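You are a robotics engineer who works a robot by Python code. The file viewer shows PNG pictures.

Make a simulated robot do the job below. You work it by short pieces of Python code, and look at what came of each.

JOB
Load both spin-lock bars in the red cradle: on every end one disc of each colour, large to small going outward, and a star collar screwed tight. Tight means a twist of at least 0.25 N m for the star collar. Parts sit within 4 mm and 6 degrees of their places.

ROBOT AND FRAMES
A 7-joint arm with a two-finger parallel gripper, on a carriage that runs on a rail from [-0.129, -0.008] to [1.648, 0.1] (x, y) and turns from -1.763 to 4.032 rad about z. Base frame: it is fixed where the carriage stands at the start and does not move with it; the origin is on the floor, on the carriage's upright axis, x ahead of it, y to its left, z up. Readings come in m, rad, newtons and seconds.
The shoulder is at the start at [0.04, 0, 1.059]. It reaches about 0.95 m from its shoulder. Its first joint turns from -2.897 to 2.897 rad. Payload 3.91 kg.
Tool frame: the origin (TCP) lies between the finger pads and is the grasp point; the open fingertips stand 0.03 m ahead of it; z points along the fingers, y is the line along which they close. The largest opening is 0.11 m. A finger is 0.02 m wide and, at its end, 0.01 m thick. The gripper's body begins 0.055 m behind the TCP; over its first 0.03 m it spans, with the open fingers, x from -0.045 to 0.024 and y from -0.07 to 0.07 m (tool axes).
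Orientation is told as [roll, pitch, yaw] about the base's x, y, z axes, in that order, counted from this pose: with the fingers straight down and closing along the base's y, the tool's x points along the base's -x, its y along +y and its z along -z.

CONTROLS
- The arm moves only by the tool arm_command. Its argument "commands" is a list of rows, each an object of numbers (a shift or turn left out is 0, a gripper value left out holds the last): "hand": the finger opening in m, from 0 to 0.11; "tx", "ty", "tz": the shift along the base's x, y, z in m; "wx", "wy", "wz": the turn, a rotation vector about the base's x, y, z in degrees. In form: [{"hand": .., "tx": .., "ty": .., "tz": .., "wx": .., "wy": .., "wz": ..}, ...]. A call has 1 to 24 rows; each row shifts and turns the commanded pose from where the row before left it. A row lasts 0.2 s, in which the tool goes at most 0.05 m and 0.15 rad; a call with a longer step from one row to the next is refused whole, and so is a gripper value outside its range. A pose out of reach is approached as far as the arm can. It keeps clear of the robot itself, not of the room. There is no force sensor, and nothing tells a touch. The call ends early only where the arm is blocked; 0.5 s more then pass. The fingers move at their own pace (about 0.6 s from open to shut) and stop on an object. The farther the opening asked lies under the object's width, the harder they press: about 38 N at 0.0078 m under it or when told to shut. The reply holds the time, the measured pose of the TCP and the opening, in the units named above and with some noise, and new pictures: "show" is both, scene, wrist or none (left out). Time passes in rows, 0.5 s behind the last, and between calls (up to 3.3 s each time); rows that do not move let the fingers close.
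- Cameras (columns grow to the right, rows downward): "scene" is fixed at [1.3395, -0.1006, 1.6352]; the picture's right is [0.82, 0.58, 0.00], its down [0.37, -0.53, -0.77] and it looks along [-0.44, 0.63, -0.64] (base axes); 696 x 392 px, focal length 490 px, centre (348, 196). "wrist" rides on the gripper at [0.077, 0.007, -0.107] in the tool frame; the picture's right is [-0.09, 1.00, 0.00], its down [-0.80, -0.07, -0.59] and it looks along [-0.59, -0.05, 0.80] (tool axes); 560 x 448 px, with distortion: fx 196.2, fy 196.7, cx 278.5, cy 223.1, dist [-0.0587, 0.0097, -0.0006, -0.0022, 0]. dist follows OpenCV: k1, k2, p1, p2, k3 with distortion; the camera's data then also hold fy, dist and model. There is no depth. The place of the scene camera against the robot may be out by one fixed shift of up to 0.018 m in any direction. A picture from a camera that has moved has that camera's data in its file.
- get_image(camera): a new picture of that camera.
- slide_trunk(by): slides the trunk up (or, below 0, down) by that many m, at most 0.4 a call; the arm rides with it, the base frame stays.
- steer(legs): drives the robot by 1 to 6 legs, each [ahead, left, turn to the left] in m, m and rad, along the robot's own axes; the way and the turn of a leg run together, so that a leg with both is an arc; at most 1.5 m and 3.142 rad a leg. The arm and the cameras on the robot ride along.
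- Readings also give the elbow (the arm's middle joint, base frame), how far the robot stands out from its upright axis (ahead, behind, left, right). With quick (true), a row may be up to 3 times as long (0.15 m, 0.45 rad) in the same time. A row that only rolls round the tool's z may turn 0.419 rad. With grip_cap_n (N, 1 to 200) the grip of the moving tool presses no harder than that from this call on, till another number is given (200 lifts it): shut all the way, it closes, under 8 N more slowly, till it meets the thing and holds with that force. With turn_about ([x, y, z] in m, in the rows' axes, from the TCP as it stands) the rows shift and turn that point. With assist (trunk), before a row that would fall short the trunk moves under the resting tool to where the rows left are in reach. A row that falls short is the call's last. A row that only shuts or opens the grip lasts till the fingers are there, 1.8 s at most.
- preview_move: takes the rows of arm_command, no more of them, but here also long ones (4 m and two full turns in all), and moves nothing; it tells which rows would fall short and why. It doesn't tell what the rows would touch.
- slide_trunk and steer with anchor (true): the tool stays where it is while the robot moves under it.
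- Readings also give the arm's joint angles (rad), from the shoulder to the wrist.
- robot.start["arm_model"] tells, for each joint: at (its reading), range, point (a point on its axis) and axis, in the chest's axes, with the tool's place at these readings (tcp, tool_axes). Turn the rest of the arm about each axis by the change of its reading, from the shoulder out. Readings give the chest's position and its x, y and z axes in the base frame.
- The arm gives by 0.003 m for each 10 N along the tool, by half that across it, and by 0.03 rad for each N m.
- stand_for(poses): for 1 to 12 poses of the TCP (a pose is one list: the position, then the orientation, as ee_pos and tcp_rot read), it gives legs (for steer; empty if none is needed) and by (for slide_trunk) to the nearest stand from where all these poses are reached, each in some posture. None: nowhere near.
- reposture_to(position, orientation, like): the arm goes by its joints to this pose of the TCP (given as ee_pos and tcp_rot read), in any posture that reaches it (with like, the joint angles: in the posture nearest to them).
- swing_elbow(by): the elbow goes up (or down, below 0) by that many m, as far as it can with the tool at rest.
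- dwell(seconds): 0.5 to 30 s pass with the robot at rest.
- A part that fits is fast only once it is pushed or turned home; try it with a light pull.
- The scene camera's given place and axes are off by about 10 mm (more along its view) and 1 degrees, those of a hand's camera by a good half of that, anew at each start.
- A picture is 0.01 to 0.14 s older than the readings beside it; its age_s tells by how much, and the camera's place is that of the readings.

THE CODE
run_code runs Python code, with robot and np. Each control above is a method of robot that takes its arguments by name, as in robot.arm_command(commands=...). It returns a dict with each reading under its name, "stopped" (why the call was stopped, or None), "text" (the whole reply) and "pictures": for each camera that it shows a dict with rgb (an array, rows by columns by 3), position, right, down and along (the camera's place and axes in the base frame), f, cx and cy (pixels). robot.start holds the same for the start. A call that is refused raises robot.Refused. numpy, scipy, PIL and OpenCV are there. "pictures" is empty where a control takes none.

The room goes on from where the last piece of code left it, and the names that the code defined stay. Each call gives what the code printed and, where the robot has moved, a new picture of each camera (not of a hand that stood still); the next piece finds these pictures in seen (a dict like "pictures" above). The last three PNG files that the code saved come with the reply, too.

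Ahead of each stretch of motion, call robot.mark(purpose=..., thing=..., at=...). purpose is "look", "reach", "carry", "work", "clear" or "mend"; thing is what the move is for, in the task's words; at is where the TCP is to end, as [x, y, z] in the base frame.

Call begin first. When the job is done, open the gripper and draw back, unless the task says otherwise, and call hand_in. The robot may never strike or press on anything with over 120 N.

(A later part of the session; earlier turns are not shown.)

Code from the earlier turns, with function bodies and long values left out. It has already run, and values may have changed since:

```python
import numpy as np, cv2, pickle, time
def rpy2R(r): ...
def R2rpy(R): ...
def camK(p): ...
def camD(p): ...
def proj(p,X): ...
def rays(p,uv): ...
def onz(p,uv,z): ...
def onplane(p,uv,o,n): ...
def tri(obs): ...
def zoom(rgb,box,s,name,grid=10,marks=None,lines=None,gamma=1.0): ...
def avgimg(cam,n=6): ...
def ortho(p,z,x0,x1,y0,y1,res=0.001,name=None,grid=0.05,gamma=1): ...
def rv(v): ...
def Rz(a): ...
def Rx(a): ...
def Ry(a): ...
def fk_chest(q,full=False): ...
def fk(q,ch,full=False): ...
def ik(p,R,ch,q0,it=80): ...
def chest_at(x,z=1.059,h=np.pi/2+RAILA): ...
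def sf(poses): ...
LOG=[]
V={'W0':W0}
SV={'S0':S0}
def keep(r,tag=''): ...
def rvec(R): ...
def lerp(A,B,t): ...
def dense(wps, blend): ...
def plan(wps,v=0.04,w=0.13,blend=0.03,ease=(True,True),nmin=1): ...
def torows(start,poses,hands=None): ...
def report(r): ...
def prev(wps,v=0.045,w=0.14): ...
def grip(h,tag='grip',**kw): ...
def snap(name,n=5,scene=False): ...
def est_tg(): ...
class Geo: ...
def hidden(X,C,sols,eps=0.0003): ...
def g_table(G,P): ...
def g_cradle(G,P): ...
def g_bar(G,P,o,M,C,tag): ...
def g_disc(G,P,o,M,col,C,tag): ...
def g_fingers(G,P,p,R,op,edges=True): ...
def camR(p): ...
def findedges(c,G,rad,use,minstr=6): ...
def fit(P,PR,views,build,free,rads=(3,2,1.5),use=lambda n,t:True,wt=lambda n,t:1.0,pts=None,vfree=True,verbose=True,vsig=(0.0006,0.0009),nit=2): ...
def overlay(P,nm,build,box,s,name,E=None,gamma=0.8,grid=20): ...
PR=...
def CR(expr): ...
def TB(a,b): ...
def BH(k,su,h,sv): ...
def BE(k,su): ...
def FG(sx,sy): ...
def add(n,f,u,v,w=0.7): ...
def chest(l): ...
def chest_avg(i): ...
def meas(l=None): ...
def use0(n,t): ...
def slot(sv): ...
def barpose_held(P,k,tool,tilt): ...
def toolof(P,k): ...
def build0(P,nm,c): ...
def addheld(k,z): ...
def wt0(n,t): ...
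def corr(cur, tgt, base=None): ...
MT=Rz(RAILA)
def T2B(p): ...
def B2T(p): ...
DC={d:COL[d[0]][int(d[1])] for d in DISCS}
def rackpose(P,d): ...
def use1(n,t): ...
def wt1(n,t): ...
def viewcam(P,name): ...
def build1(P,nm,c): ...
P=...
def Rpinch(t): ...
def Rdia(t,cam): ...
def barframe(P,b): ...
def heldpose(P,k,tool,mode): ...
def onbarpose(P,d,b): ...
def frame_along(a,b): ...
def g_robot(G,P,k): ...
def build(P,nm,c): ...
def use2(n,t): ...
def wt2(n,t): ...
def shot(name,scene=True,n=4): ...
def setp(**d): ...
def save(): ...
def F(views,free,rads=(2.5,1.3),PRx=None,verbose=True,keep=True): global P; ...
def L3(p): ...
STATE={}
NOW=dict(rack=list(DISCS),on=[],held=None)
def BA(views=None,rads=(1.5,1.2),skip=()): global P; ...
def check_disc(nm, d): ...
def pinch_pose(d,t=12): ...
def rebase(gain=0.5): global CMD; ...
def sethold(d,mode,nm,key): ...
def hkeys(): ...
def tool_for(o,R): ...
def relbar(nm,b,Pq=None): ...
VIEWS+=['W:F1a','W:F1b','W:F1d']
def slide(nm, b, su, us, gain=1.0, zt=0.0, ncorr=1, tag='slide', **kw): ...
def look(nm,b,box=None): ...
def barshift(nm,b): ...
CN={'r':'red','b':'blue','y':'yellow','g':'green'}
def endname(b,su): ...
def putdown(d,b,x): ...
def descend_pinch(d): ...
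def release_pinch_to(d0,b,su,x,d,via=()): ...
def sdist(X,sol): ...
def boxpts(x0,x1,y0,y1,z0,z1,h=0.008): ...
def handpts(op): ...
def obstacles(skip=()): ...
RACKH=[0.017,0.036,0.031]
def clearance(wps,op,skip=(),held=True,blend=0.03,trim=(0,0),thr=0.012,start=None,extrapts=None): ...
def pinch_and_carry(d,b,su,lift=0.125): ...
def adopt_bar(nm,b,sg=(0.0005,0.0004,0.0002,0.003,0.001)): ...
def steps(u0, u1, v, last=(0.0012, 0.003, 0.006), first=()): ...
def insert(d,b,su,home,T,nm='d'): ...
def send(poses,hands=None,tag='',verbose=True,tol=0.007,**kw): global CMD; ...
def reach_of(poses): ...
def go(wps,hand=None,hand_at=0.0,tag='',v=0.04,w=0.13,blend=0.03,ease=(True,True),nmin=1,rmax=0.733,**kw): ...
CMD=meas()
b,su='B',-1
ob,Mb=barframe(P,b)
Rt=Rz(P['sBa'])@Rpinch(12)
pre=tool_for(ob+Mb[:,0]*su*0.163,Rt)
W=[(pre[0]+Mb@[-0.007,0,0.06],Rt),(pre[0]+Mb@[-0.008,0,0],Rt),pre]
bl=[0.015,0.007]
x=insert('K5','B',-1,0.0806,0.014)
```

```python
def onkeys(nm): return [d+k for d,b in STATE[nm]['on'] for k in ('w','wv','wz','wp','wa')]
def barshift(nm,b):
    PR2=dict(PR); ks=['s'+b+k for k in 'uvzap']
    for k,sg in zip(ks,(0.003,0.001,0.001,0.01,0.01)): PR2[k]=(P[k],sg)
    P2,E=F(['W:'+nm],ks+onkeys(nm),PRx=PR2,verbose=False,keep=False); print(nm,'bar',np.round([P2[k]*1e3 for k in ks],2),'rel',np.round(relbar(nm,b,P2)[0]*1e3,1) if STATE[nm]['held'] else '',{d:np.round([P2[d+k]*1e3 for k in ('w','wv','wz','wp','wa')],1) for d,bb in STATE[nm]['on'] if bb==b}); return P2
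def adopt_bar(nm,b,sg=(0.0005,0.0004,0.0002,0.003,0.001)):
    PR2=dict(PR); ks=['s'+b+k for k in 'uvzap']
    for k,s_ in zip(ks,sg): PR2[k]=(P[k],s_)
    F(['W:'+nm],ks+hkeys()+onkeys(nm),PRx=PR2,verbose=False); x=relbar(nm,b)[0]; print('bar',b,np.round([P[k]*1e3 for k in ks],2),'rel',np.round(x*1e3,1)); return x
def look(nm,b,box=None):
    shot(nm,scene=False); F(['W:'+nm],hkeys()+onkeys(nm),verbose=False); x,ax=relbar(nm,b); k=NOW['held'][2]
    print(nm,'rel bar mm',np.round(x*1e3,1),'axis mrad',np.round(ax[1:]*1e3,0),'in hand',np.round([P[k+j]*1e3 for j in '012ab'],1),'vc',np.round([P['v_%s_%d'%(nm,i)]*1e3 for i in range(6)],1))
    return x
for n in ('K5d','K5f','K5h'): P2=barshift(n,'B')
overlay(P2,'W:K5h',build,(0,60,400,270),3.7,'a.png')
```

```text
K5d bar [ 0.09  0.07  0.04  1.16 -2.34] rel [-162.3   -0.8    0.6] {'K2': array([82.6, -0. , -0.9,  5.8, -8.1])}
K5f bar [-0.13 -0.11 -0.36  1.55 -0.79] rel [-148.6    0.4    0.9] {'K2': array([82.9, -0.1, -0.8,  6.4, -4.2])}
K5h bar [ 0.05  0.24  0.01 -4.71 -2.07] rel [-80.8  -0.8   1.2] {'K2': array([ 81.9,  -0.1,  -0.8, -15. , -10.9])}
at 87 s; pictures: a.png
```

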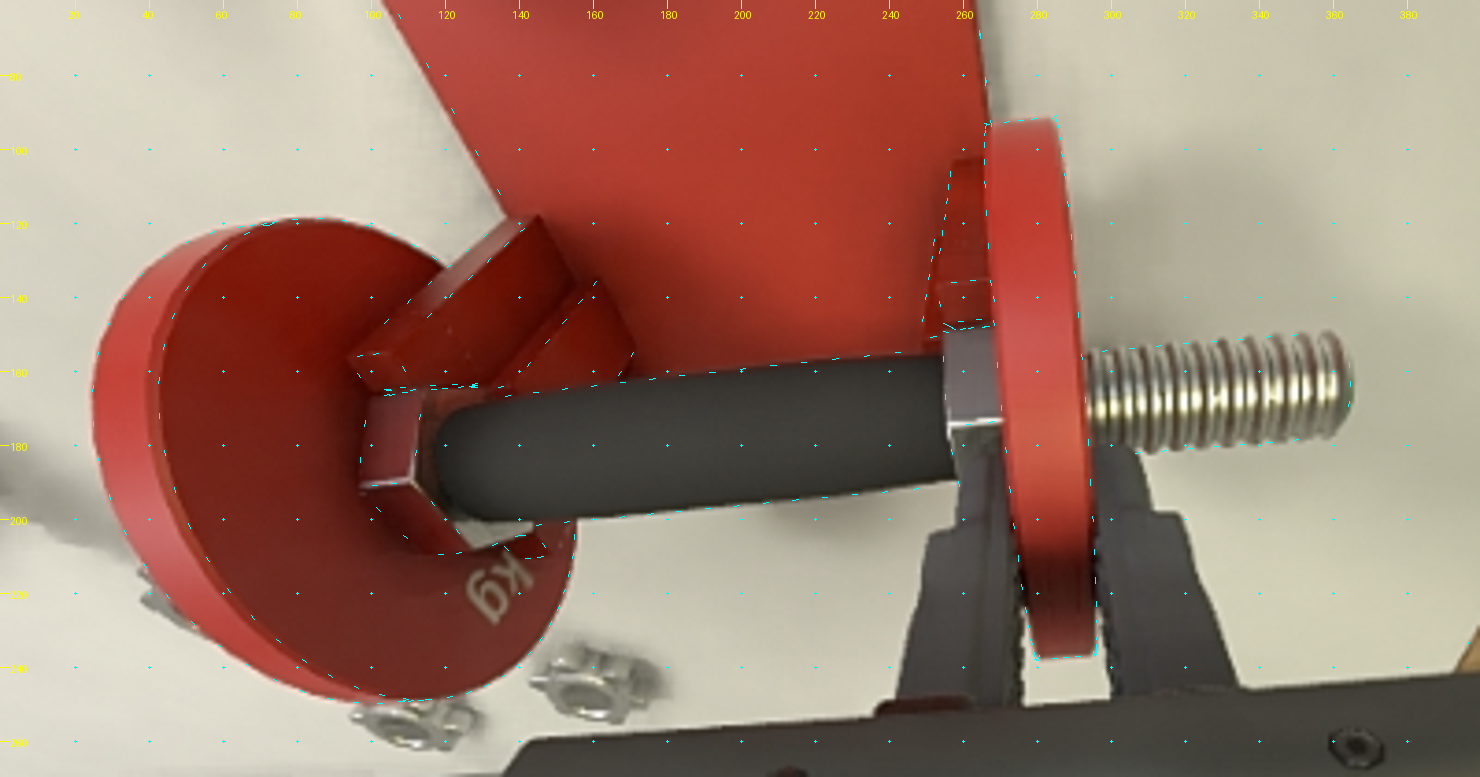

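```python
P['sBa']=-0.002; P['sBp']=0; P['sBu']=0.0001; P['sBv']=0.0001; P['sBz']=0
release_pinch_to('K5','B',-1,x,'F6'); x=pinch_and_carry('F6','F',-1); adopt_bar('F6d','F')
```

```text
t 88.9 stop None p [0.6611 0.6878 0.9613] err mm [1.3 0.7 0.4] rot err mrad [ 0.5  5.  -3.8] open 0.0302 q [-0.328, 0.946, 0.567, 1.1, -0.651, 1.077, 0.88] chest z 1.0569
t 93.7 stop None p [1.3604 0.5623 0.9878] err mm [0.2 0.7 0.2] rot err mrad [ 0.9  5.5 -0.2] open 0.0302 q [1.141, 0.578, 0.651, 1.728, -0.293, 0.785, -0.463] chest z 1.0573
check F6a F6 shift [-0.5  0.1  3.2  6.7] edges found 0.95 of 56 view corr [ 0.6 -0.3  0.2  0.5 -0.9  0.7]
t 95.1 stop None p [1.3611 0.5694 0.9455] err mm [ 1.5 -1.2 -0. ] rot err mrad [-0.9  5.8 -0.1] open 0.0302 q [1.093, 0.648, 0.602, 1.738, -0.333, 0.707, -0.435] chest z 1.0573
check F6b F6 shift [-1.2 -0.  14.9 21.1] edges found 0.94 of 54 view corr [-0.2  0.5 -0.   1.  -0.7  0.4]
disc in tool [0.008  0.001  0.0562]
t 95.7 stop None p [1.3605 0.5695 0.9458] err mm [ 0.9 -1.1  0.3] rot err mrad [-0.8  6.1  0.6] open 0.0135 q [1.093, 0.648, 0.604, 1.737, -0.332, 0.709, -0.435] chest z 1.0573
held [0.0079 0.0004 0.0564]
clearance []
rows 29
t 101.0 stop None p [0.5618 0.51   1.0192] err mm [-0.6 -1.   0.4] rot err mrad [-0.5 -0.5 -3.9] open 0.0135 q [-0.469, 0.773, 0.759, 1.351, -0.75, 1.159, 1.29] chest z 1.0572
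t 102.6 stop None p [0.5905 0.5145 0.9602] err mm [1.9 1.9 0.2] rot err mrad [-0.9 -1.6 -3.3] open 0.0135 q [-0.407, 0.798, 0.749, 1.501, -0.819, 1.019, 1.351] chest z 1.0593
F6d rel bar mm [-161.3    0.8   -0.2] axis mrad [-3.  2.] in hand [ 8.  -0.  56.1 -0.8 -1.1] vc [-0.3 -0.8 -0.6  0.1  0.7  0.3]
bar F [ 0.17  0.69 -0.08  1.5   0.26] rel [-161.1    0.5   -0.1]
at 103 s; pictures: scene, wrist
```

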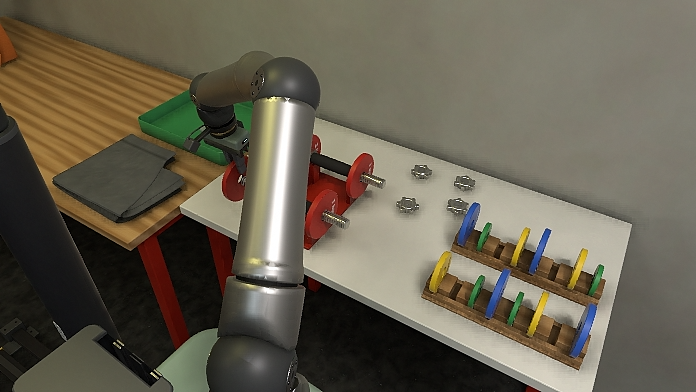

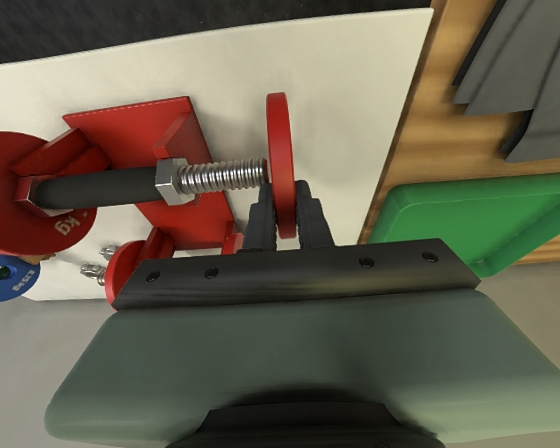

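```python
x=insert('F6','F',-1,0.0806,0.014)
zoom(V['F1d']['rgb'],(40,110,210,265),8,'a.png',gamma=0.7); zoom(V['K2d']['rgb'],(60,100,160,190),12,'b.png',gamma=0.7); zoom(SV['D2']['rgb'] if False else avgimg('scene',6)['rgb'],(410,210,620,380),7,'c.png',gamma=0.7)
```

```text
t 104.1 stop None p [0.6022 0.5145 0.961 ] err mm [1.9 1.6 0.9] rot err mrad [-0.2 -1.1 -4.3] open 0.0135 q [-0.382, 0.775, 0.749, 1.541, -0.813, 0.998, 1.347] chest z 1.0593
F6f rel bar mm [-149.6   -0.1    0.4] axis mrad [-3.  2.] in hand [ 8.  -0.  56.1 -1.  -0.8] vc [-0.4 -0.7 -0.8 -0.2  0.7  0.8]
F6f bar [ 0.11  0.79 -0.15 -1.07 -1.85] rel [-149.6   -0.6    0.8] {'F1': array([82. , -0.1, -0.9,  7.8, -1.3])}
t 106.2 stop None p [0.6699 0.5187 0.9599] err mm [0.8 1.3 0. ] rot err mrad [-2.3 -1.  -3.1] open 0.0135 q [-0.239, 0.668, 0.752, 1.73, -0.785, 0.892, 1.297] chest z 1.0593
F6h rel bar mm [-81.5   0.2   0.5] axis mrad [-3.  1.] in hand [ 8.  -0.1 55.5  0.4  0.1] vc [-0.3 -0.  -0.4  0.1  0.2  0.1]
F6h bar [ 0.01  0.52  0.04 -1.86 -1.95] rel [-81.5  -0.1   0.6] {'F1': array([81.8, -0.1, -0.7,  3.7,  4.3])}
at 106 s; pictures: scene, wrist, a.png, b.png, c.png
```

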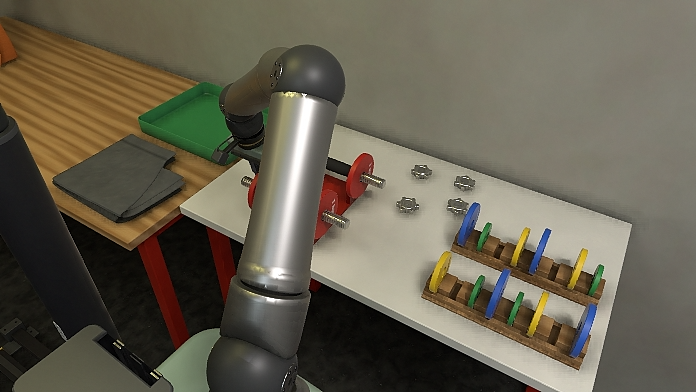

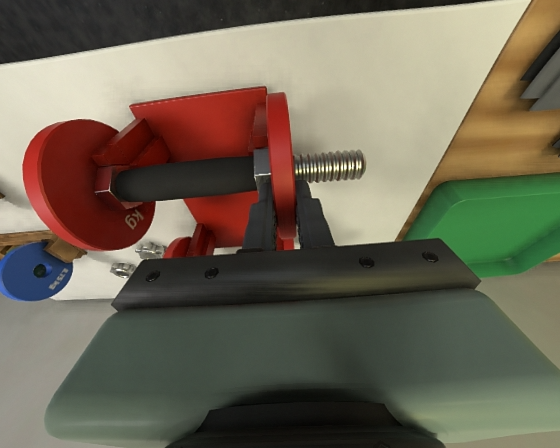

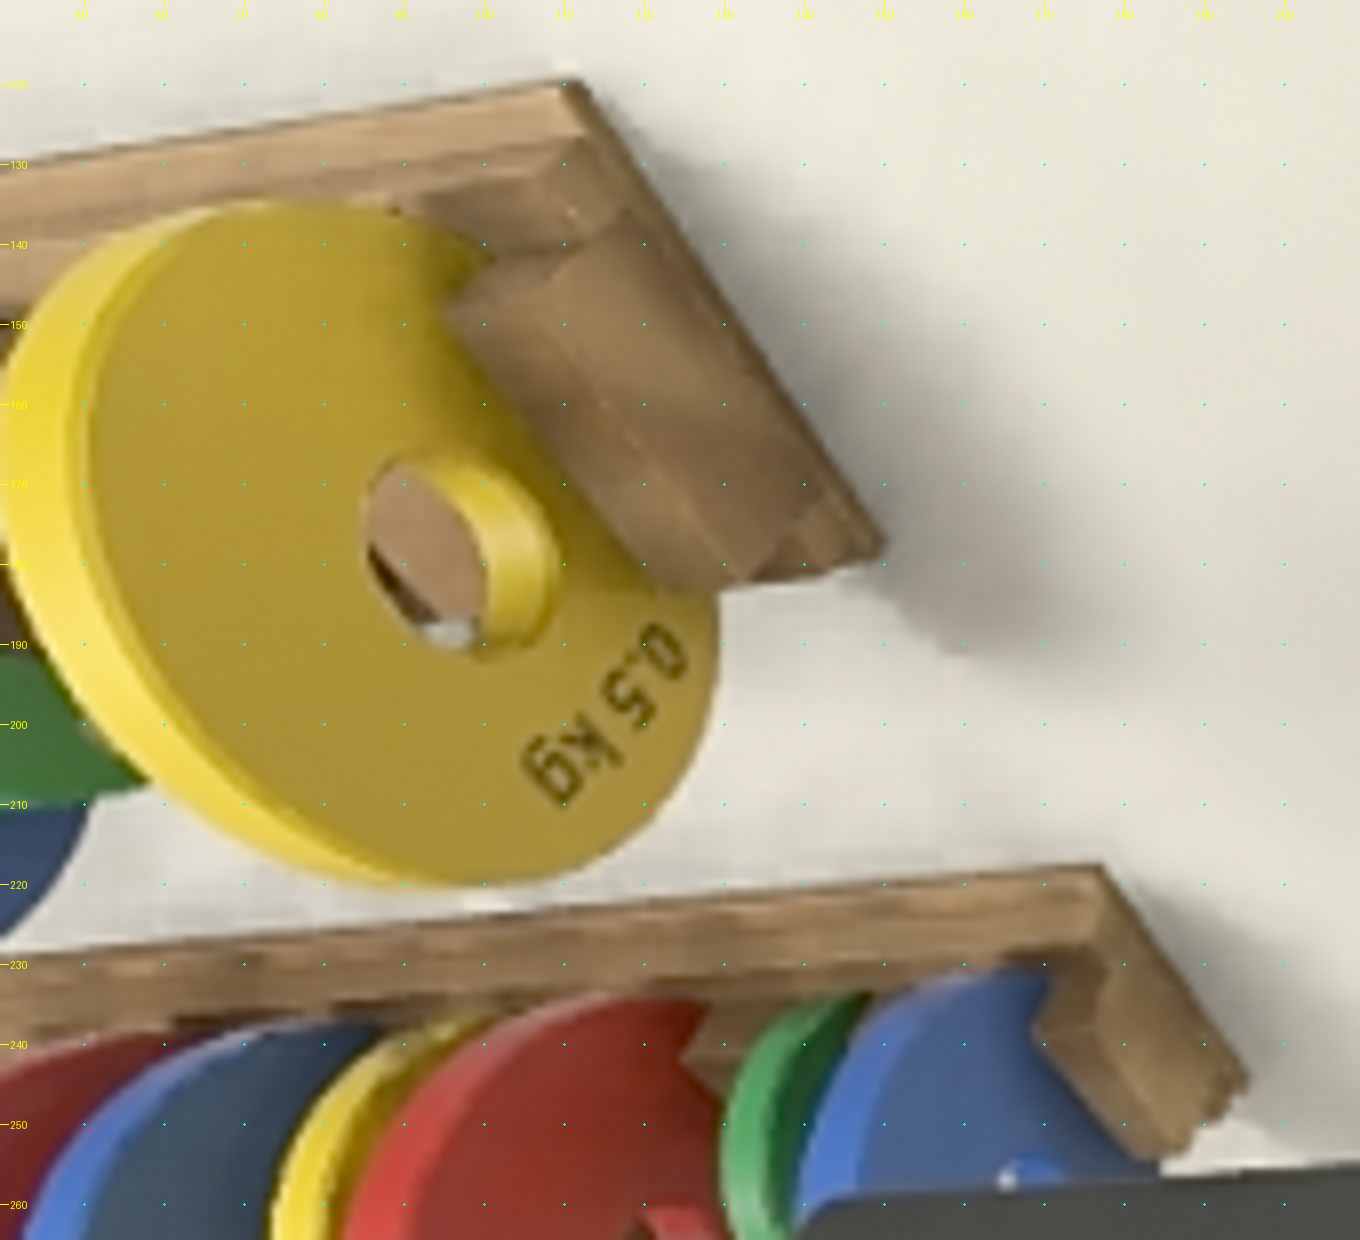

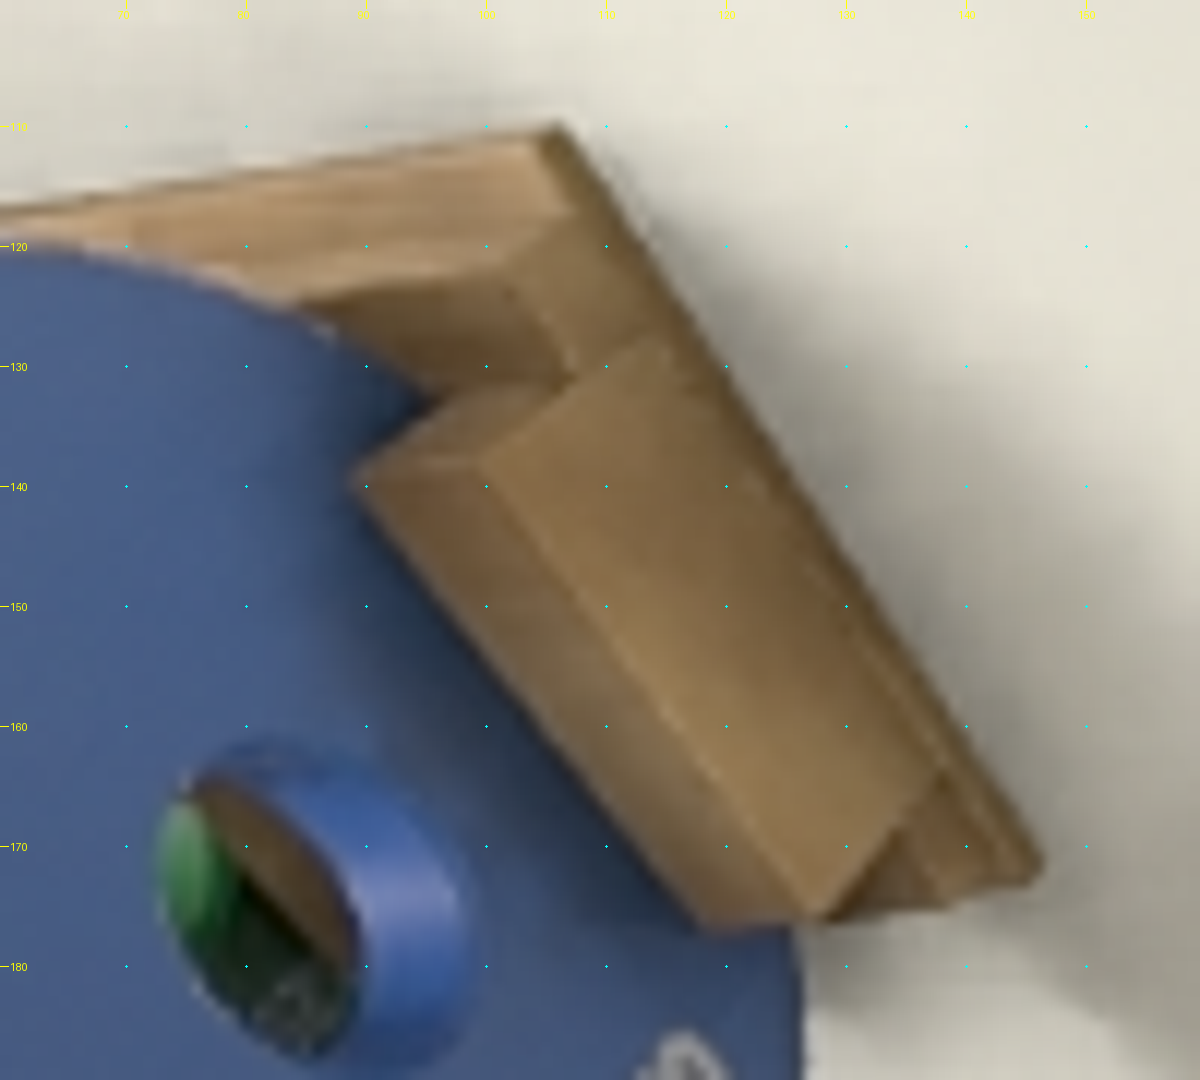

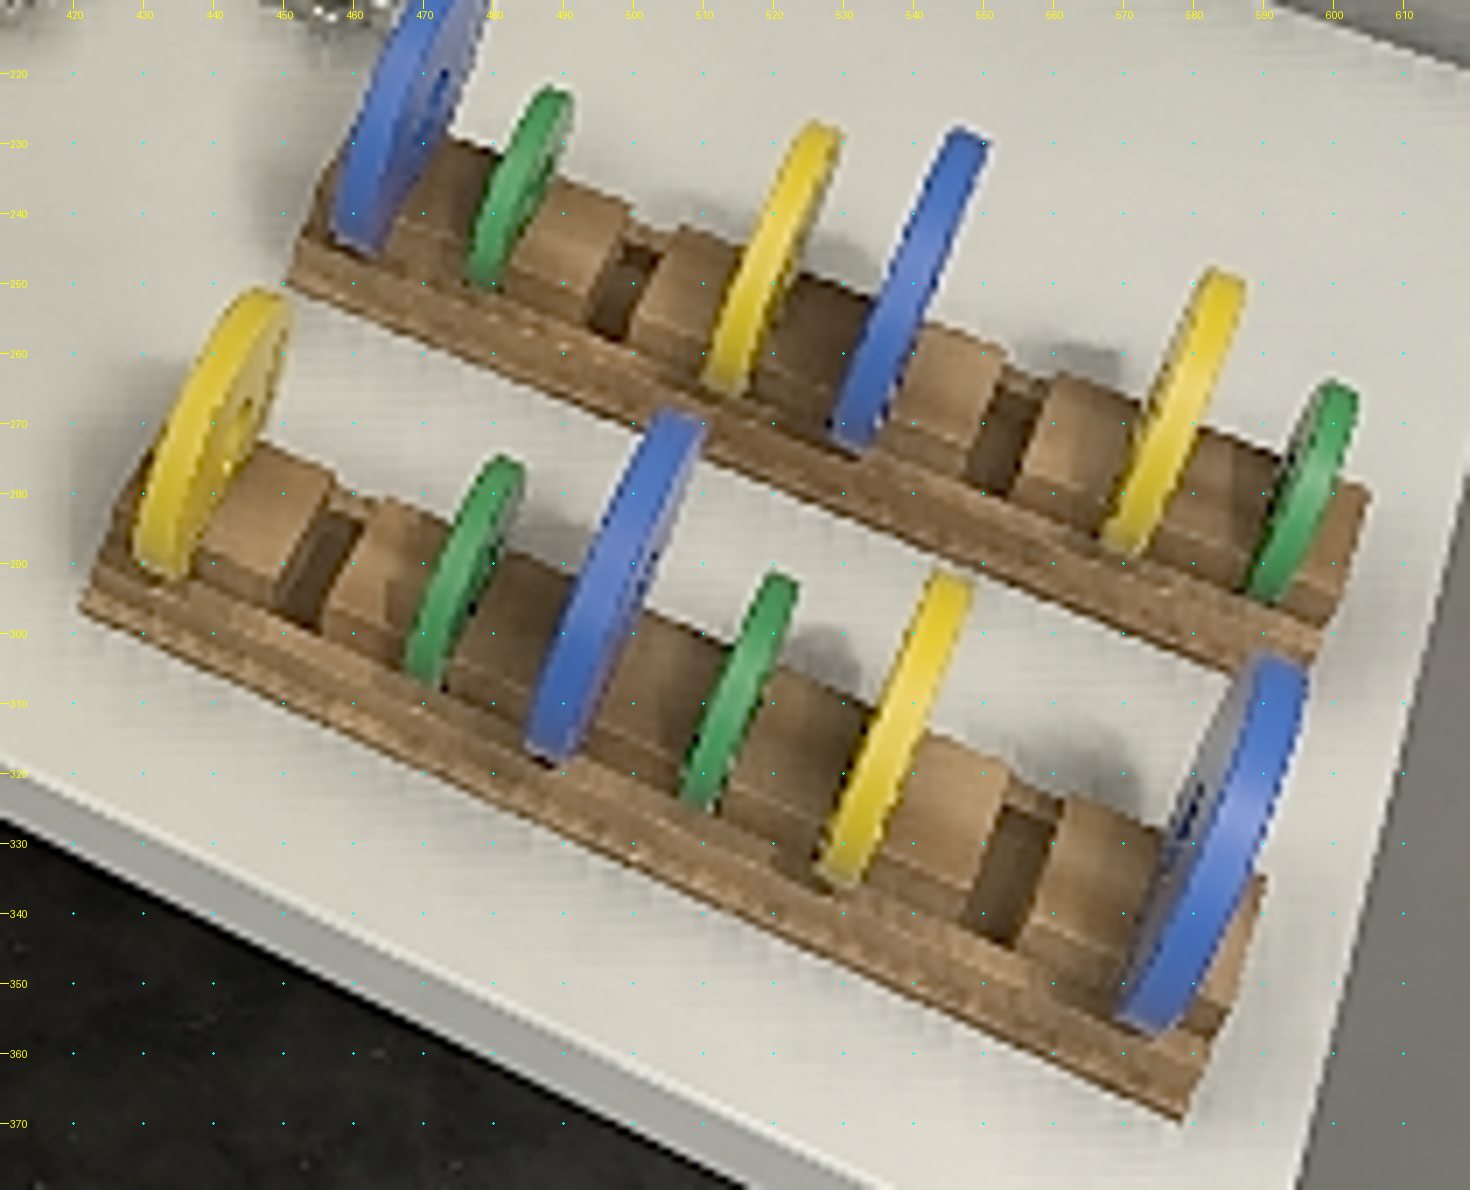

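```python
c=viewcam(P,'W:K2d')
print(B2T(onplane(c,[(99.5,138),(127,176),(102,123.5),(107.5,131),(106,109.5),(146.5,171.5),(104.5,111.5)],T2B([0.35,0,0]),MT[:,0]))-[0,P['vK'],0])
VIEWS+=['W:K2b','W:K2d','W:K5b','W:K5d','W:F6b','W:F6d']
for k in V: V[k]['tool']=meas(LOG[V[k]['log']])
PR['sBa']=(0,0.008); Es=BA(rads=(1.3,)); save()
```

```text
[[ 0.35   -0.0233  0.0334]
 [ 0.35    0.0231  0.0347]
 [ 0.35   -0.032   0.0183]
 [ 0.35   -0.0238  0.018 ]
 [ 0.35   -0.0401  0.0011]
 [ 0.35    0.0395  0.0014]
 [ 0.35   -0.0393  0.0048]]
S:S0 2113 med 0.22 
W:W0 337 med 0.16 [-0.2  0.4  0.1  0.3  0.1  0.4]
W:A1 1043 med 0.23 [ 0.   0.4 -0.1  0.1 -0.1 -0.2]
W:A2 526 med 0.16 [-0.7 -0.2 -0.1 -0.1  0.5  0.4]
W:B1 805 med 0.19 [ 0.2  0.  -0.4  0.   0.7  0.4]
W:B2 442 med 0.21 [ 0.1 -0.2 -0.  -0.  -0.1 -0.2]
W:B3 181 med 0.20 [ 0.1  0.4 -0.5  0.1 -0.  -0. ]
W:B4 164 med 0.21 [ 0.1 -0.1 -0.  -0.3 -0.2 -0.2]
W:B6 301 med 0.25 [-0.1  0.2  0.2 -0.4  0.2 -0.1]
W:C1 108 med 0.15 [ 0.2 -0.1 -0.1 -0.1 -0.   0.1]
W:C4 161 med 0.15 [ 0.2  0.4 -0.2  0.3 -0.1  0.1]
W:D1 484 med 0.18 [ 0.7 -0.6  0.3 -0.1  0.2 -0.6]
W:D2 1061 med 0.26 [ 0.2  0.6  0.5 -0.4 -0.1  0.6]
S:D1 1993 med 0.22 
W:F1a 960 med 0.27 [ 0.2  0.   0.1  0.1 -0.5 -0.3]
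W:F1b 650 med 0.30 [-0.1 -0.1  0.6 -0.  -0.5  0.4]
W:F1d 753 med 0.22 [ 0.2  0.3  0.7  0.1 -0.1 -0. ]
W:K2b 523 med 0.31 [ 0.3 -0.4 -0.4  0.3  0.1  0. ]
W:K2d 296 med 0.19 [-0.2  0.2 -0.1 -0.1  0.1 -0.8]
W:K5b 505 med 0.36 [ 0.1 -0.5  0.3 -0.2 -0.  -1.2]
W:K5d 269 med 0.19 [-0.3 -0.5 -0.7 -0.   0.3  0.2]
W:F6b 527 med 0.31 [-0.2  0.6  0.2  0.7 -0.6  0.5]
W:F6d 390 med 0.19 [-0.3 -0.7 -0.5 -0.1  0.4  0.3]
ht0 -4.62±0.19; ht1 -5.97±0.08; ht2 1.68±0.30; hr0 -3.42±0.50; hr1 -3.80±0.62; hr2 6.04±0.44; st0 4.32±0.86; st1 -13.10±1.68; st2 6.60±1.69; sr0 10.96±1.41; sr1 -7.41±1.23; sr2 -2.44±1.12; sf -1.87±1.91; wf 0.52±0.61; wcx -549.87±134.29; wcy -282.90±143.63; zt 818.14±0.35; t_x 457.61±0.32; t_y 418.27±0.30; t_a 61.11±0.42; t_l 998.44±0.47; t_w 549.01±0.40; c_x 745.47±0.15; c_y 611.47±0.17; c_a 61.26±0.45; bu 72.11±0.34; bv 129.09±0.46; bt 3.07±1.12; pw 31.76±0.05; ph 85.35±0.15; nh 66.26±0.18; nb 11.52±0.08; nt 23.20±0.07; sv 85.05±0.06; pu0 60.60±0.06; pu1 71.89±0.06; lu 52.15±0.07; l1 58.55±0.15; lw 11.89±0.08; lh 69.33±0.18; h0 60.02±0.07; h1 73.93±0.08; hr 15.77±0.03; af 38.03±0.07; tr 11.84±0.21; bl 148.00±0.99; b1x 735.29±0.21; b1y 823.65±0.22; b1a 268.56±1.88; b2x 718.30±0.20; b2y 923.85±0.25; b2a 10.63±1.60; fw 9.03±0.29; ft 10.00±1.00; tz 30.01±0.38; fo 0.53±0.12; b1nx 681.66±0.20; b1ny 828.49±0.21; b1na 246.72±1.45; H10 -0.66±0.19; H11 -0.01±0.10; H12 18.37±0.64; H1r0 -22.07±9.83; H1r1 -5.21±5.20; H1r2 2.65±2.01; sFu 0.28±0.14; sFv 0.48±0.08; sFz -0.06±0.17; sFa 1.46±1.21; sFp 0.36±1.52; sFr 0.20±6.43; sBu 0.19±0.13; sBv 0.13±0.11; sBz -0.05±0.19; sBa 2.92±1.41; sBp -1.34±1.58; sBr -6.36±5.84; H20 -1.19±0.30; H21 -0.24±0.14; H22 24.66±0.94; H2r0 -41.00±12.12; H2r1 85.28±11.10; H2r2 10.79±3.59; Rr 57.71±0.04; Rb 51.72±0.03; Ry 44.87±0.03; Rg 34.50±0.04; Tr 13.17±0.04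; Tb 10.97±0.05; Ty 10.69±0.05; Tg 8.39±0.05; hole 13.47±0.09; vF -74.77±0.24; vK 85.06±0.25; zr 70.88±0.31; zb 64.03±0.31; zy 55.46±0.31; zg 44.43±0.32; F0u 369.71±0.14; F0v -0.11±0.12; F0a 5.63±1.49; F0p 1.82±1.61; F1u 409.80±0.15; F1v 0.02±0.12; F1a 0.81±1.23; F1p -3.97±1.48; F2u 449.74±0.16; F2v 0.21±0.12; F2a 3.58±2.11; F2p 4.17±2.48; F3u 489.79±0.16; F3v 0.12±0.11; F3a 1.33±1.29; F3p 3.51±1.45; F4u 529.76±0.18; F4v 0.01±0.12; F4a 3.81±2.33; F4p -0.42±2.77; F5u 569.92±0.18; F5v -0.14±0.12; F5a -11.40±1.80; F5p -5.30±1.97; F6u 610.06±0.20; F6v 0.03±0.12; F6a -5.18±1.53; F6p -4.52±1.82; F7u 649.47±0.22; F7v -0.18±0.13; F7a 6.55±1.82; F7p 7.89±2.03; K0u 369.84±0.15; K0v 0.09±0.13; K0a -0.92±1.55; K0p -1.37±1.82; K1u 409.71±0.16; K1v -0.24±0.13; K1a -0.58±2.43; K1p 1.52±2.67; K2u 449.65±0.16; K2v 0.24±0.13; K2a 0.03±1.52; K2p 1.13±1.74; K3u 489.71±0.17; K3v 0.05±0.12; K3a 0.75±2.00; K3p -0.37±2.06; K4u 529.65±0.17; K4v -0.24±0.12; K4a -4.28±1.57; K4p 1.62±1.81; K5u 569.30±0.19; K5v 0.08±0.12; K5a -3.62±1.50; K5p 0.56±1.68; K6u 609.42±0.21; K6v 0.20±0.13; K6a 1.34±2.17; K6p 5.02±2.34; K7u 649.28±0.22; K7v -0.23±0.14; K7a 2.10±2.57; K7p 5.38±2.88; k1 -1.02±0.33; k2 0.34±0.10; p1 0.03±0.09; p2 -0.21±0.14; wfy -0.06±0.34; scx -188.43±733.57; scy 79.06±743.99; sk1 -0.25±2.51; hF10 9.88±0.18; hF11 -0.00±0.13; hF12 54.37±0.32; hF1a -0.82±2.66; hF1b -1.53±1.99; F1w 82.40±0.51; F1wv -0.03±0.24; F1wz -0.98±0.25; F1wp 6.84±11.19; F1wa -1.47±11.09; hK20 8.74±0.18; hK21 0.01±0.14; hK22 57.15±0.32; hK2a -0.86±2.66; hK2b -0.26±2.11; K2w 82.58±0.40; K2wv -0.06±0.23; K2wz -0.81±0.24; K2wp -1.79±9.00; K2wa -12.98±5.48; hK50 8.01±0.18; hK51 -0.00±0.13; hK52 57.34±0.32; hK5a -0.54±2.62; hK5b -0.45±2.00; K5w -81.14±1.02; K5wv 0.06±0.27; K5wz -0.87±0.30; K5wp -5.18±16.16; K5wa -6.60±17.06; hF60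 7.98±0.18; hF61 0.00±0.13; hF62 56.25±0.32; hF6a -0.67±2.66; hF6b -0.69±1.96
40.318214416503906
at 106 s; pictures: none, as the robot has not moved
```

```python
RACKH[:]=[0.0185,0.035,0.024]
def plan(wps,v=0.04,w=0.13,blend=0.03,ease=(True,True),nmin=1):
    D=dense(wps,blend); n=len(wps)-1
    vs=list(v) if hasattr(v,'__len__') else [v]*n
    ds=np.array([max(np.linalg.norm(D[i+1][0]-D[i][0])/vs[min(int(0.5*(D[i][2]+D[i+1][2])),n-1)],np.linalg.norm(rvec(D[i+1][1]@D[i][1].T))/w,1e-9) for i in range(len(D)-1)])
    S=np.r_[0,np.cumsum(ds)]; N=max(nmin,1)
    while True:
        wt=np.ones(N)
        if N>=3:
            if ease[0]: wt[0]=0.5
            if ease[1]: wt[-1]=0.45
        if N>25: wt[23]=0.55; wt[24]=0.55
        if wt.sum()>=S[-1]-1e-9 and N!=25: break
        N+=1
    T=np.cumsum(wt)/wt.sum()*S[-1]; out=[]
    for t in T:
        i=min(np.searchsorted(S,t,side='right')-1,len(D)-2); f=np.clip((t-S[i])/ds[i],0,1)
        out.append(lerp(D[i][:2],D[i+1][:2],f)+(D[i][2]+(D[i+1][2]-D[i][2])*f,))
    return out
TH={'r':0.014,'b':0.012,'y':0.0115,'g':0.0095}; OPN={'b':0.11,'y':0.103,'g':0.083}
def dia_pose(d,cam,t=6):
    R=Rdia(t,cam); return rackpose(P,d)[0]-R@np.array([0.0115-TH[DC[d]]/2,0,0.015]),R
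def reach_dia(d,cam,W,v,bl,hand_at,rmax=0.733):
    g,R=dia_pose(d,cam); Rd=P['R'+DC[d]]; robot.mark(purpose='reach',thing=CN[DC[d]]+' disc in the rack',at=L3(g))
    W=list(W)+[(g-R[:,2]*(Rd+0.055),R),(g-R[:,2]*0.04,R)]; v=list(v)+[0.048,0.028]; bl=list(bl)+[0.035]
    cl=clearance(W,OPN[DC[d]],blend=bl,trim=(hand_at,0),held=False); print('clearance',cl); assert not cl or cl[0][0]>4.5
    go(W,hand=OPN[DC[d]],hand_at=hand_at,v=v,blend=bl,w=0.145,rmax=rmax)
    shot(d+'a',scene=False); assert check_disc(d+'a',d)
    tp,tR=toolof(P,d+'a'); e=tp-CMD[0]; print('true err',np.round(e*1e3,1)); rebase(0.5)
    go([(g,R)],v=0.014); shot(d+'b',scene=False); assert check_disc(d+'b',d)
    tp,tR=toolof(P,d+'b'); x=tR.T@(rackpose(P,d)[0]-tp); print('disc in tool',x)
robot.mark(purpose='clear',thing='red disc on the '+endname('F',-1),at=L3(CMD[0]+[0,0,0.05]))
grip(0.03); putdown('F6','F',x)
p0,R=CMD
reach_dia('K0',-1,[(p0+[0,0,0.065],R)],[0.03],[0.02],1.1)
overlay(P,'W:K0b',build,(100,0,460,270),4,'a.png')
```

```text
t 107.1 stop None p [0.669 0.519 0.961] err mm [-0.2  1.6  1.1] rot err mrad [-1.6 -0.9 -2.6] open 0.0305 q [-0.241, 0.668, 0.752, 1.726, -0.785, 0.894, 1.295] chest z 1.0594
clearance [(9.2, 'finger', 'K0', 2.99)]
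t 110.9 stop None p [1.1168 0.7139 0.937 ] err mm [1.  0.5 0.2] rot err mrad [-4.8  3.6 -2. ] open 0.1095 q [0.405, 0.761, 0.426, 1.473, -0.353, 0.883, 1.634] chest z 1.0598
check K0a K0 shift [-0.2  0.1  0.9  4.3] edges found 0.92 of 88 view corr [ 0.7 -0.1  0.1  0.5 -0.1  0. ]
true err [1.7 0.4 0.3]
t 112.1 stop None p [1.1161 0.7179 0.8976] err mm [0.5 0.3 0.6] rot err mrad [-0.7 -3.8 -0.7] open 0.1095 q [0.394, 0.826, 0.419, 1.478, -0.403, 0.817, 1.669] chest z 1.0596
check K0b K0 shift [-0.1 -0.1  4.2  8.9] edges found 1.00 of 76 view corr [ 0.7  0.3 -0.1  0.1  0.2  0.1]
disc in tool [ 0.0068 -0.0005  0.0155]
at 112 s; pictures: scene, wrist, a.png
```

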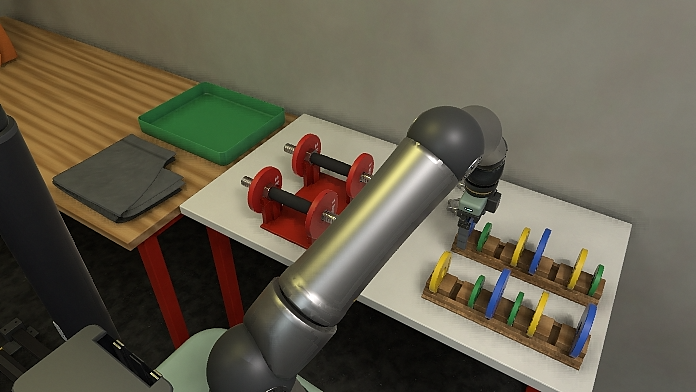

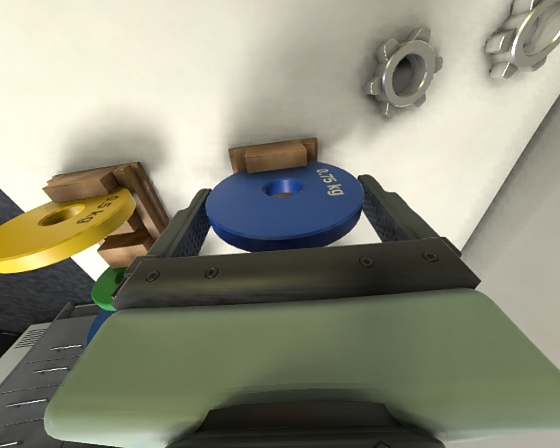

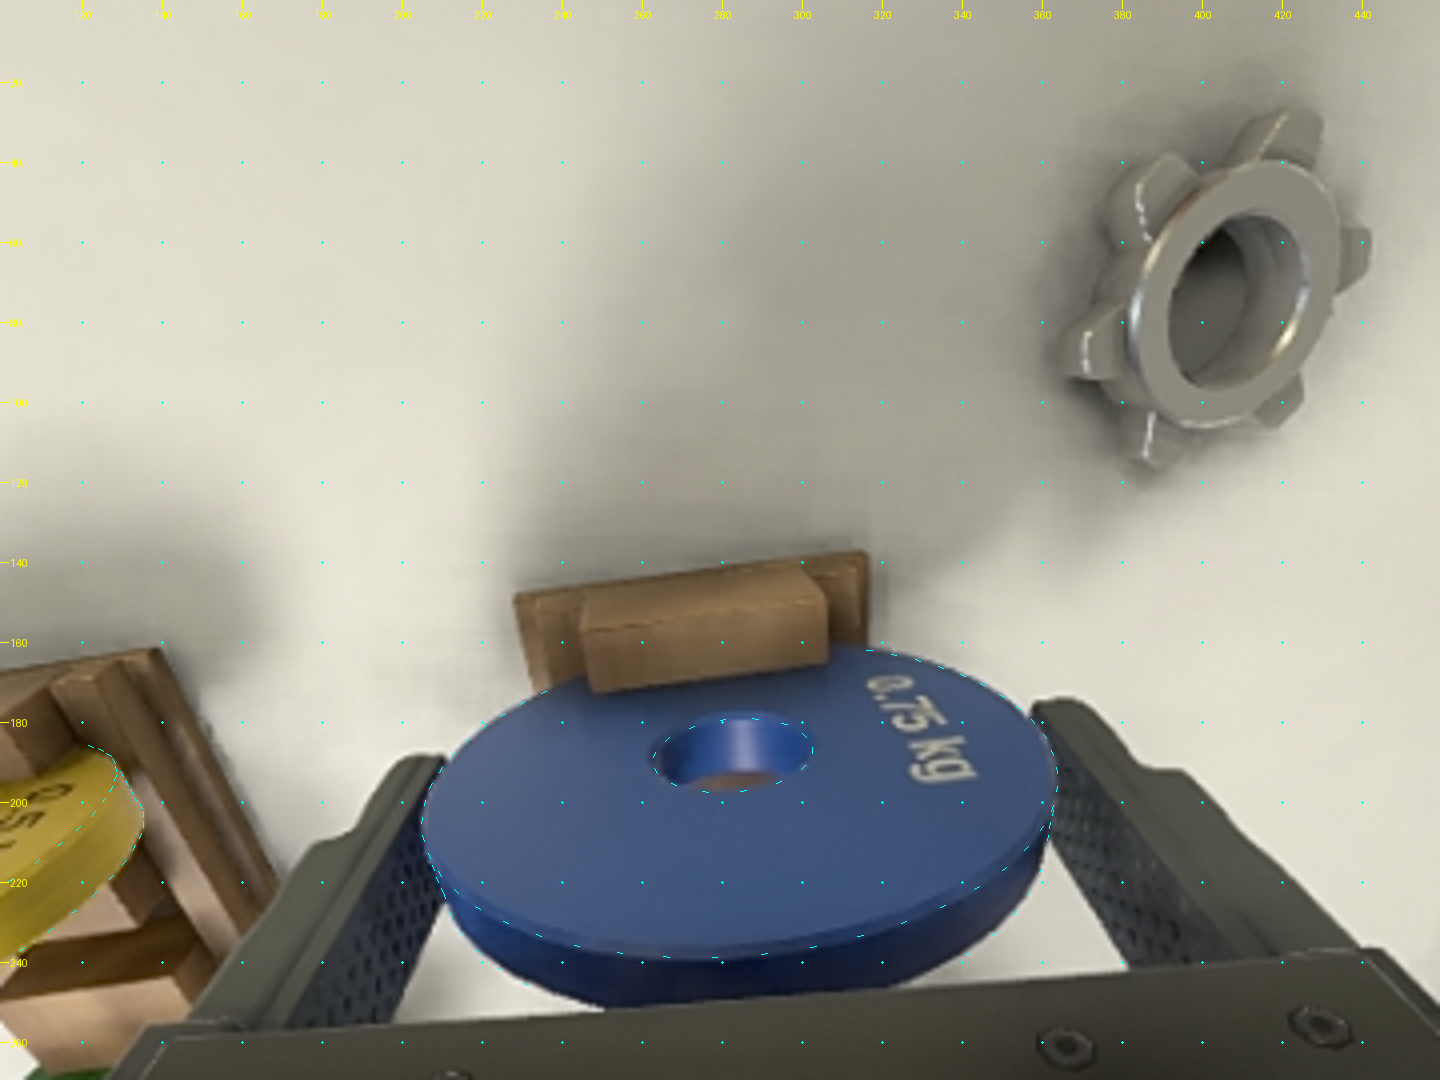

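```python
def dia_and_carry(d,b,su,tilt=6,rmax=0.733):
    col=DC[d]; Rd=P['R'+col]; T=TH[col]
    tp,tR=toolof(P,d+'b'); x=tR.T@(rackpose(P,d)[0]-tp); e=x-[0.0115-T/2,0,0.015]; e[2]=0; e=np.where(np.abs(e)>0.001,0.8*e,0)
    send([(CMD[0]+CMD[1]@e,CMD[1])],[0.0],'grip')
    if LOG[-1]['opening']>2*Rd+0.0012: grip(0.0)
    assert abs(LOG[-1]['opening']-2*Rd)<0.003
    shot(d+'c',scene=False); F(['W:'+d+'c'],[],verbose=False); sethold(d,'dia',d+'c','h'+d)
    Pq,_=F(['W:'+d+'c'],hkeys(),verbose=False); print('in hand',np.round([P[k]*1e3 for k in hkeys()],1))
    ob,Mb=barframe(P,b); Rt=Rz(P['s'+b+'a'])@Rdia(tilt,-su); pre=tool_for(ob+Mb[:,0]*su*(0.148+T/2+0.008),Rt)
    robot.mark(purpose='carry',thing=CN[col]+' disc onto the '+endname(b,su),at=L3(tool_for(ob+Mb[:,0]*su*homeof(d,b,su),Rt)[0]))
    p0,R=CMD; zc=P['z'+col]; u0=P[d+'u']
    tops=[0.036]+[P['z'+DC[e]]+P['R'+DC[e]] for e in NOW['rack'] if P[e+'u']<u0+0.01 and (e[0]==d[0] or (d[0]=='F')!=(b=='F'))]
    lift=max(tops)+Rd+0.016-zc; top=p0+[0,0,lift]
    if su>0:
        m=B2T(top); m[0]=0.33; m[1]=m[1]+(B2T(pre[0])[1]-m[1])*(u0-0.33)/(u0-0.19); W=[(top,R),(T2B(m),lerp((p0,R),pre,0.5)[1]),(pre[0]+Mb[:,0]*0.028,Rt),pre]; v=[0.028,0.045,0.04,0.011]; bl=[0.018,0.04,0.018]
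    else:
        zt=0.143+Rd+0.017; m0=B2T(top); m0[0]=0.2; m0[2]=zt+0.015; m=B2T(pre[0]); m0[1]=m0[1]+(m[1]-m0[1])*(u0-0.2)/(u0+0.17); m[0]-=0.0; m[2]=zt+0.015; m1=B2T(pre[0]); m1[0]-=0.012
        m[0]=-0.135; m2=m1.copy(); m2[2]+=Rd+0.02
        W=[(top,R),(T2B(m0),lerp((p0,R),pre,0.6)[1]),(T2B(m),Rt),(T2B(m2),Rt),(T2B(m1),Rt),pre]; v=[0.03,0.048,0.048,0.04,0.03,0.006]; bl=[0.018,0.1,0.025,0.02,0.009]
    cl=clearance(W,2*Rd,blend=bl,trim=(0.75,0.0)); print('clearance',cl); assert not cl or cl[0][0]>4.5
    go(W,v=v,blend=bl,rmax=rmax); look(d+'d',b); return adopt_bar(d+'d',b)
def homeof(d,b,su): 
    return 0.074+sum(TH[c] for c in 'rbyg'[:'rbyg'.index(DC[d])])+TH[DC[d]]/2
x=dia_and_carry('K0','B',1); print(relbar('K0d','B'))
overlay(P,'W:K0d',build,(140,0,440,270),4.5,'a.png')
```

```text
t 112.9 stop None p [1.116  0.7176 0.8978] err mm [1.5 0.  0.8] rot err mrad [-0.4 -3.4 -0.9] open 0.1032 q [0.394, 0.824, 0.419, 1.48, -0.401, 0.815, 1.669] chest z 1.0596
held [ 0.0069 -0.      0.0155]
in hand [ 6.9  0.  15.5  0.   0. ]
clearance [(8.0, 'disc', 'rack', 0.81)]
t 116.0 stop None p [0.9096 0.7067 0.9195] err mm [0.5 1.  0.5] rot err mrad [ 1.4 -2.  -4.2] open 0.1032 q [0.028, 0.784, 0.387, 1.471, -0.391, 0.855, 2.005] chest z 1.0583
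K0d rel bar mm [162.2   1.5   0.2] axis mrad [-7. 14.] in hand [  7.6   0.   15.6 -13.8   0.4] vc [ 0.3  0.4 -0.2  0.  -0.   0. ]
bar B [ 0.23  0.04 -0.04  2.35 -1.36] rel [162.2   1.6   0.1]
(array([0.1622, 0.0016, 0.0001]), array([ 0.9998, -0.0085,  0.016 ]))
at 116 s; pictures: scene, wrist, a.png
```

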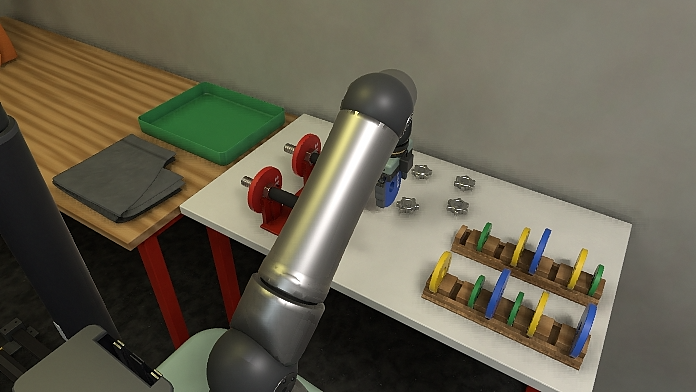

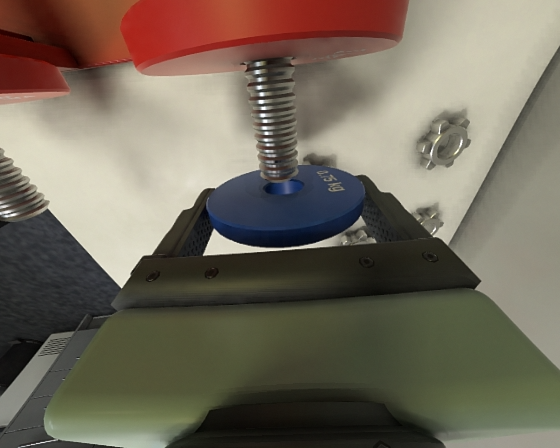

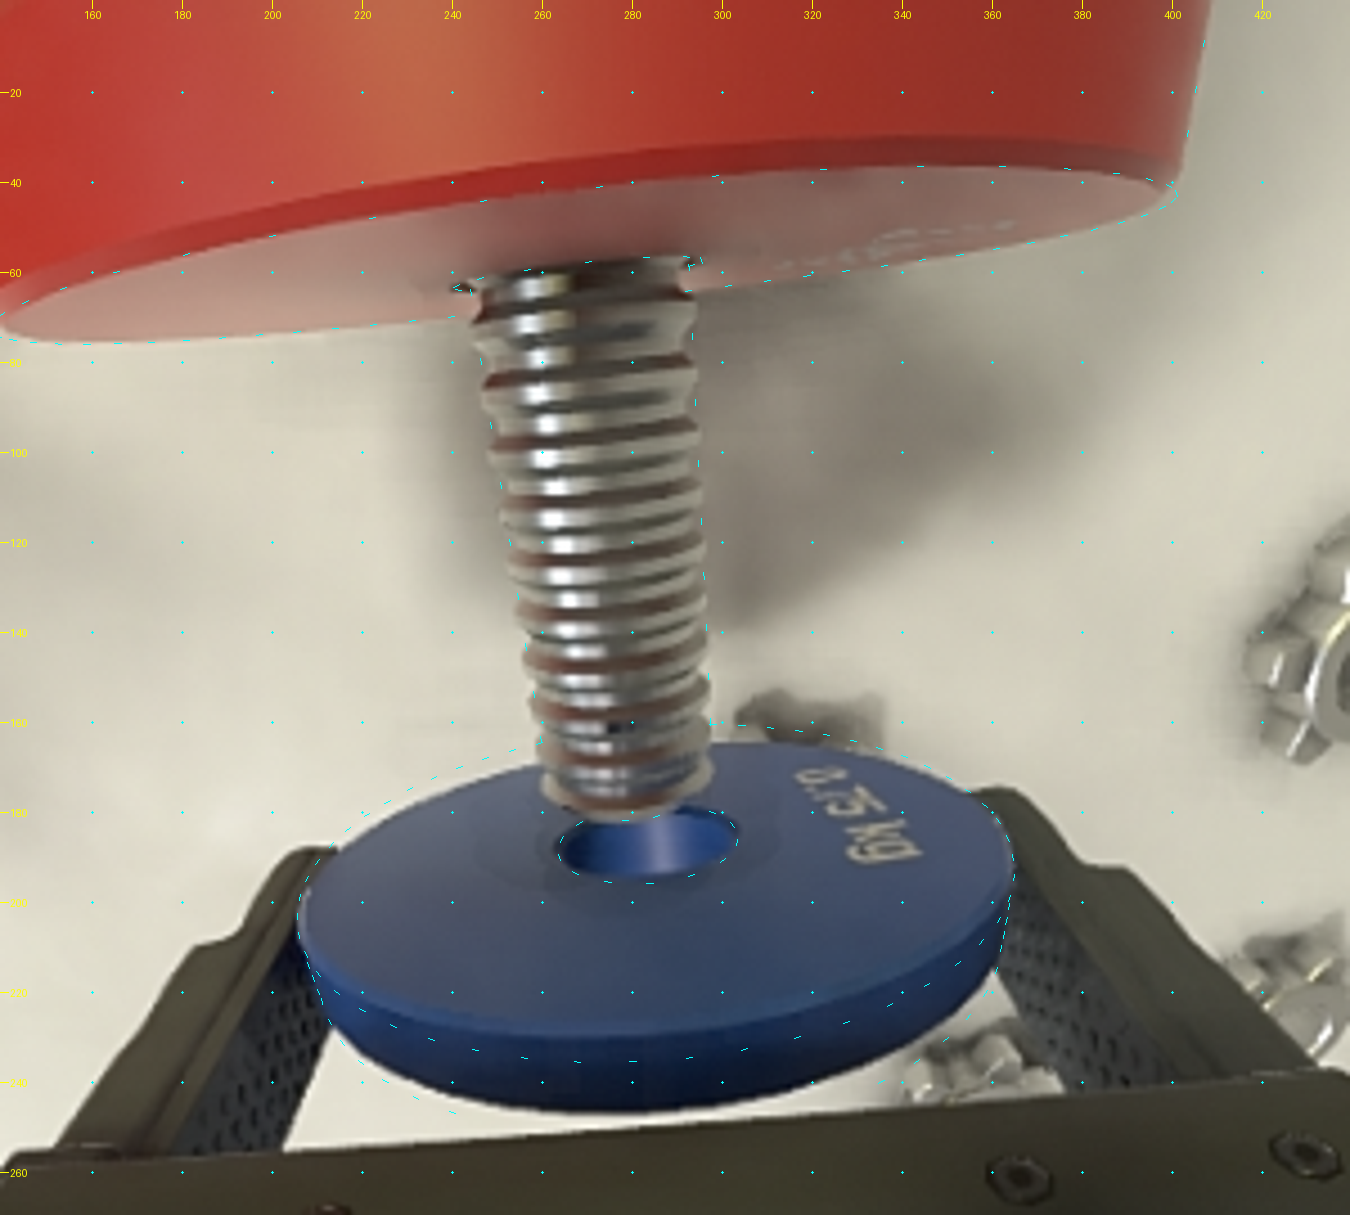

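```python
def fit_tilt(nm,cands=(-0.25,-0.2,-0.15,-0.1,-0.05,0,0.05,0.1,0.15,0.2,0.25),adopt=True):
    global P
    d,mode,key=STATE[nm]['held']; c=viewcam(P,'W:'+nm); best=None
    for a in np.arange(-0.4,0.401,0.02):
        Q=dict(P); Q[key+'a']=a; G=Geo(); g_disc(G,Q,*heldpose(Q,key,c['toolc'],mode),DC[d],c['position'],'h'); g_fingers(G,Q,*c['toolc'],c['opening'],edges=False)
        e=findedges(c,G,1.3,lambda t:True,minstr=8); sc=e['w'].sum()
        if best is None or sc>best[0]: best=(sc,a)
    PR[key+'a']=(best[1],0.03); P[key+'a']=best[1]
    F(['W:'+nm],[key+k for k in '012ab'],verbose=False); print(nm,'tilt search',np.round(best,2),'in hand',np.round([P[key+j]*1e3 for j in '012ab'],1))
STATE['K0c']['held']=NOW['held']; STATE['K0c']['rack']=list(NOW['rack'])
P['hK00']=0.0069; fit_tilt('K0c'); overlay(P,'W:K0c',build,(190,150,380,260),7,'b.png')
fit_tilt('K0d')
keep(robot.dwell(seconds=0.5),'dwell'); LOG[-1]['cmd']=CMD; shot('K0d2',scene=False); fit_tilt('K0d2'); print(relbar('K0d2','B'))
overlay(P,'W:K0d2',build,(190,140,380,260),7,'a.png')
```

```text
K0c tilt search [66.81  0.  ] in hand [ 7.1 -0.  15.5 10.2 -1.7]
K0d tilt search [71.96 -0.1 ] in hand [  7.   -0.   15.8 -83.3 -11.8]
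K0d2 tilt search [76.2  -0.08] in hand [  7.1  -0.1  15.8 -83.1 -12. ]
(array([0.1627, 0.0015, 0.    ]), array([ 0.9964, -0.0016,  0.0846]))
at 117 s; pictures: scene, wrist, b.png, a.png
```

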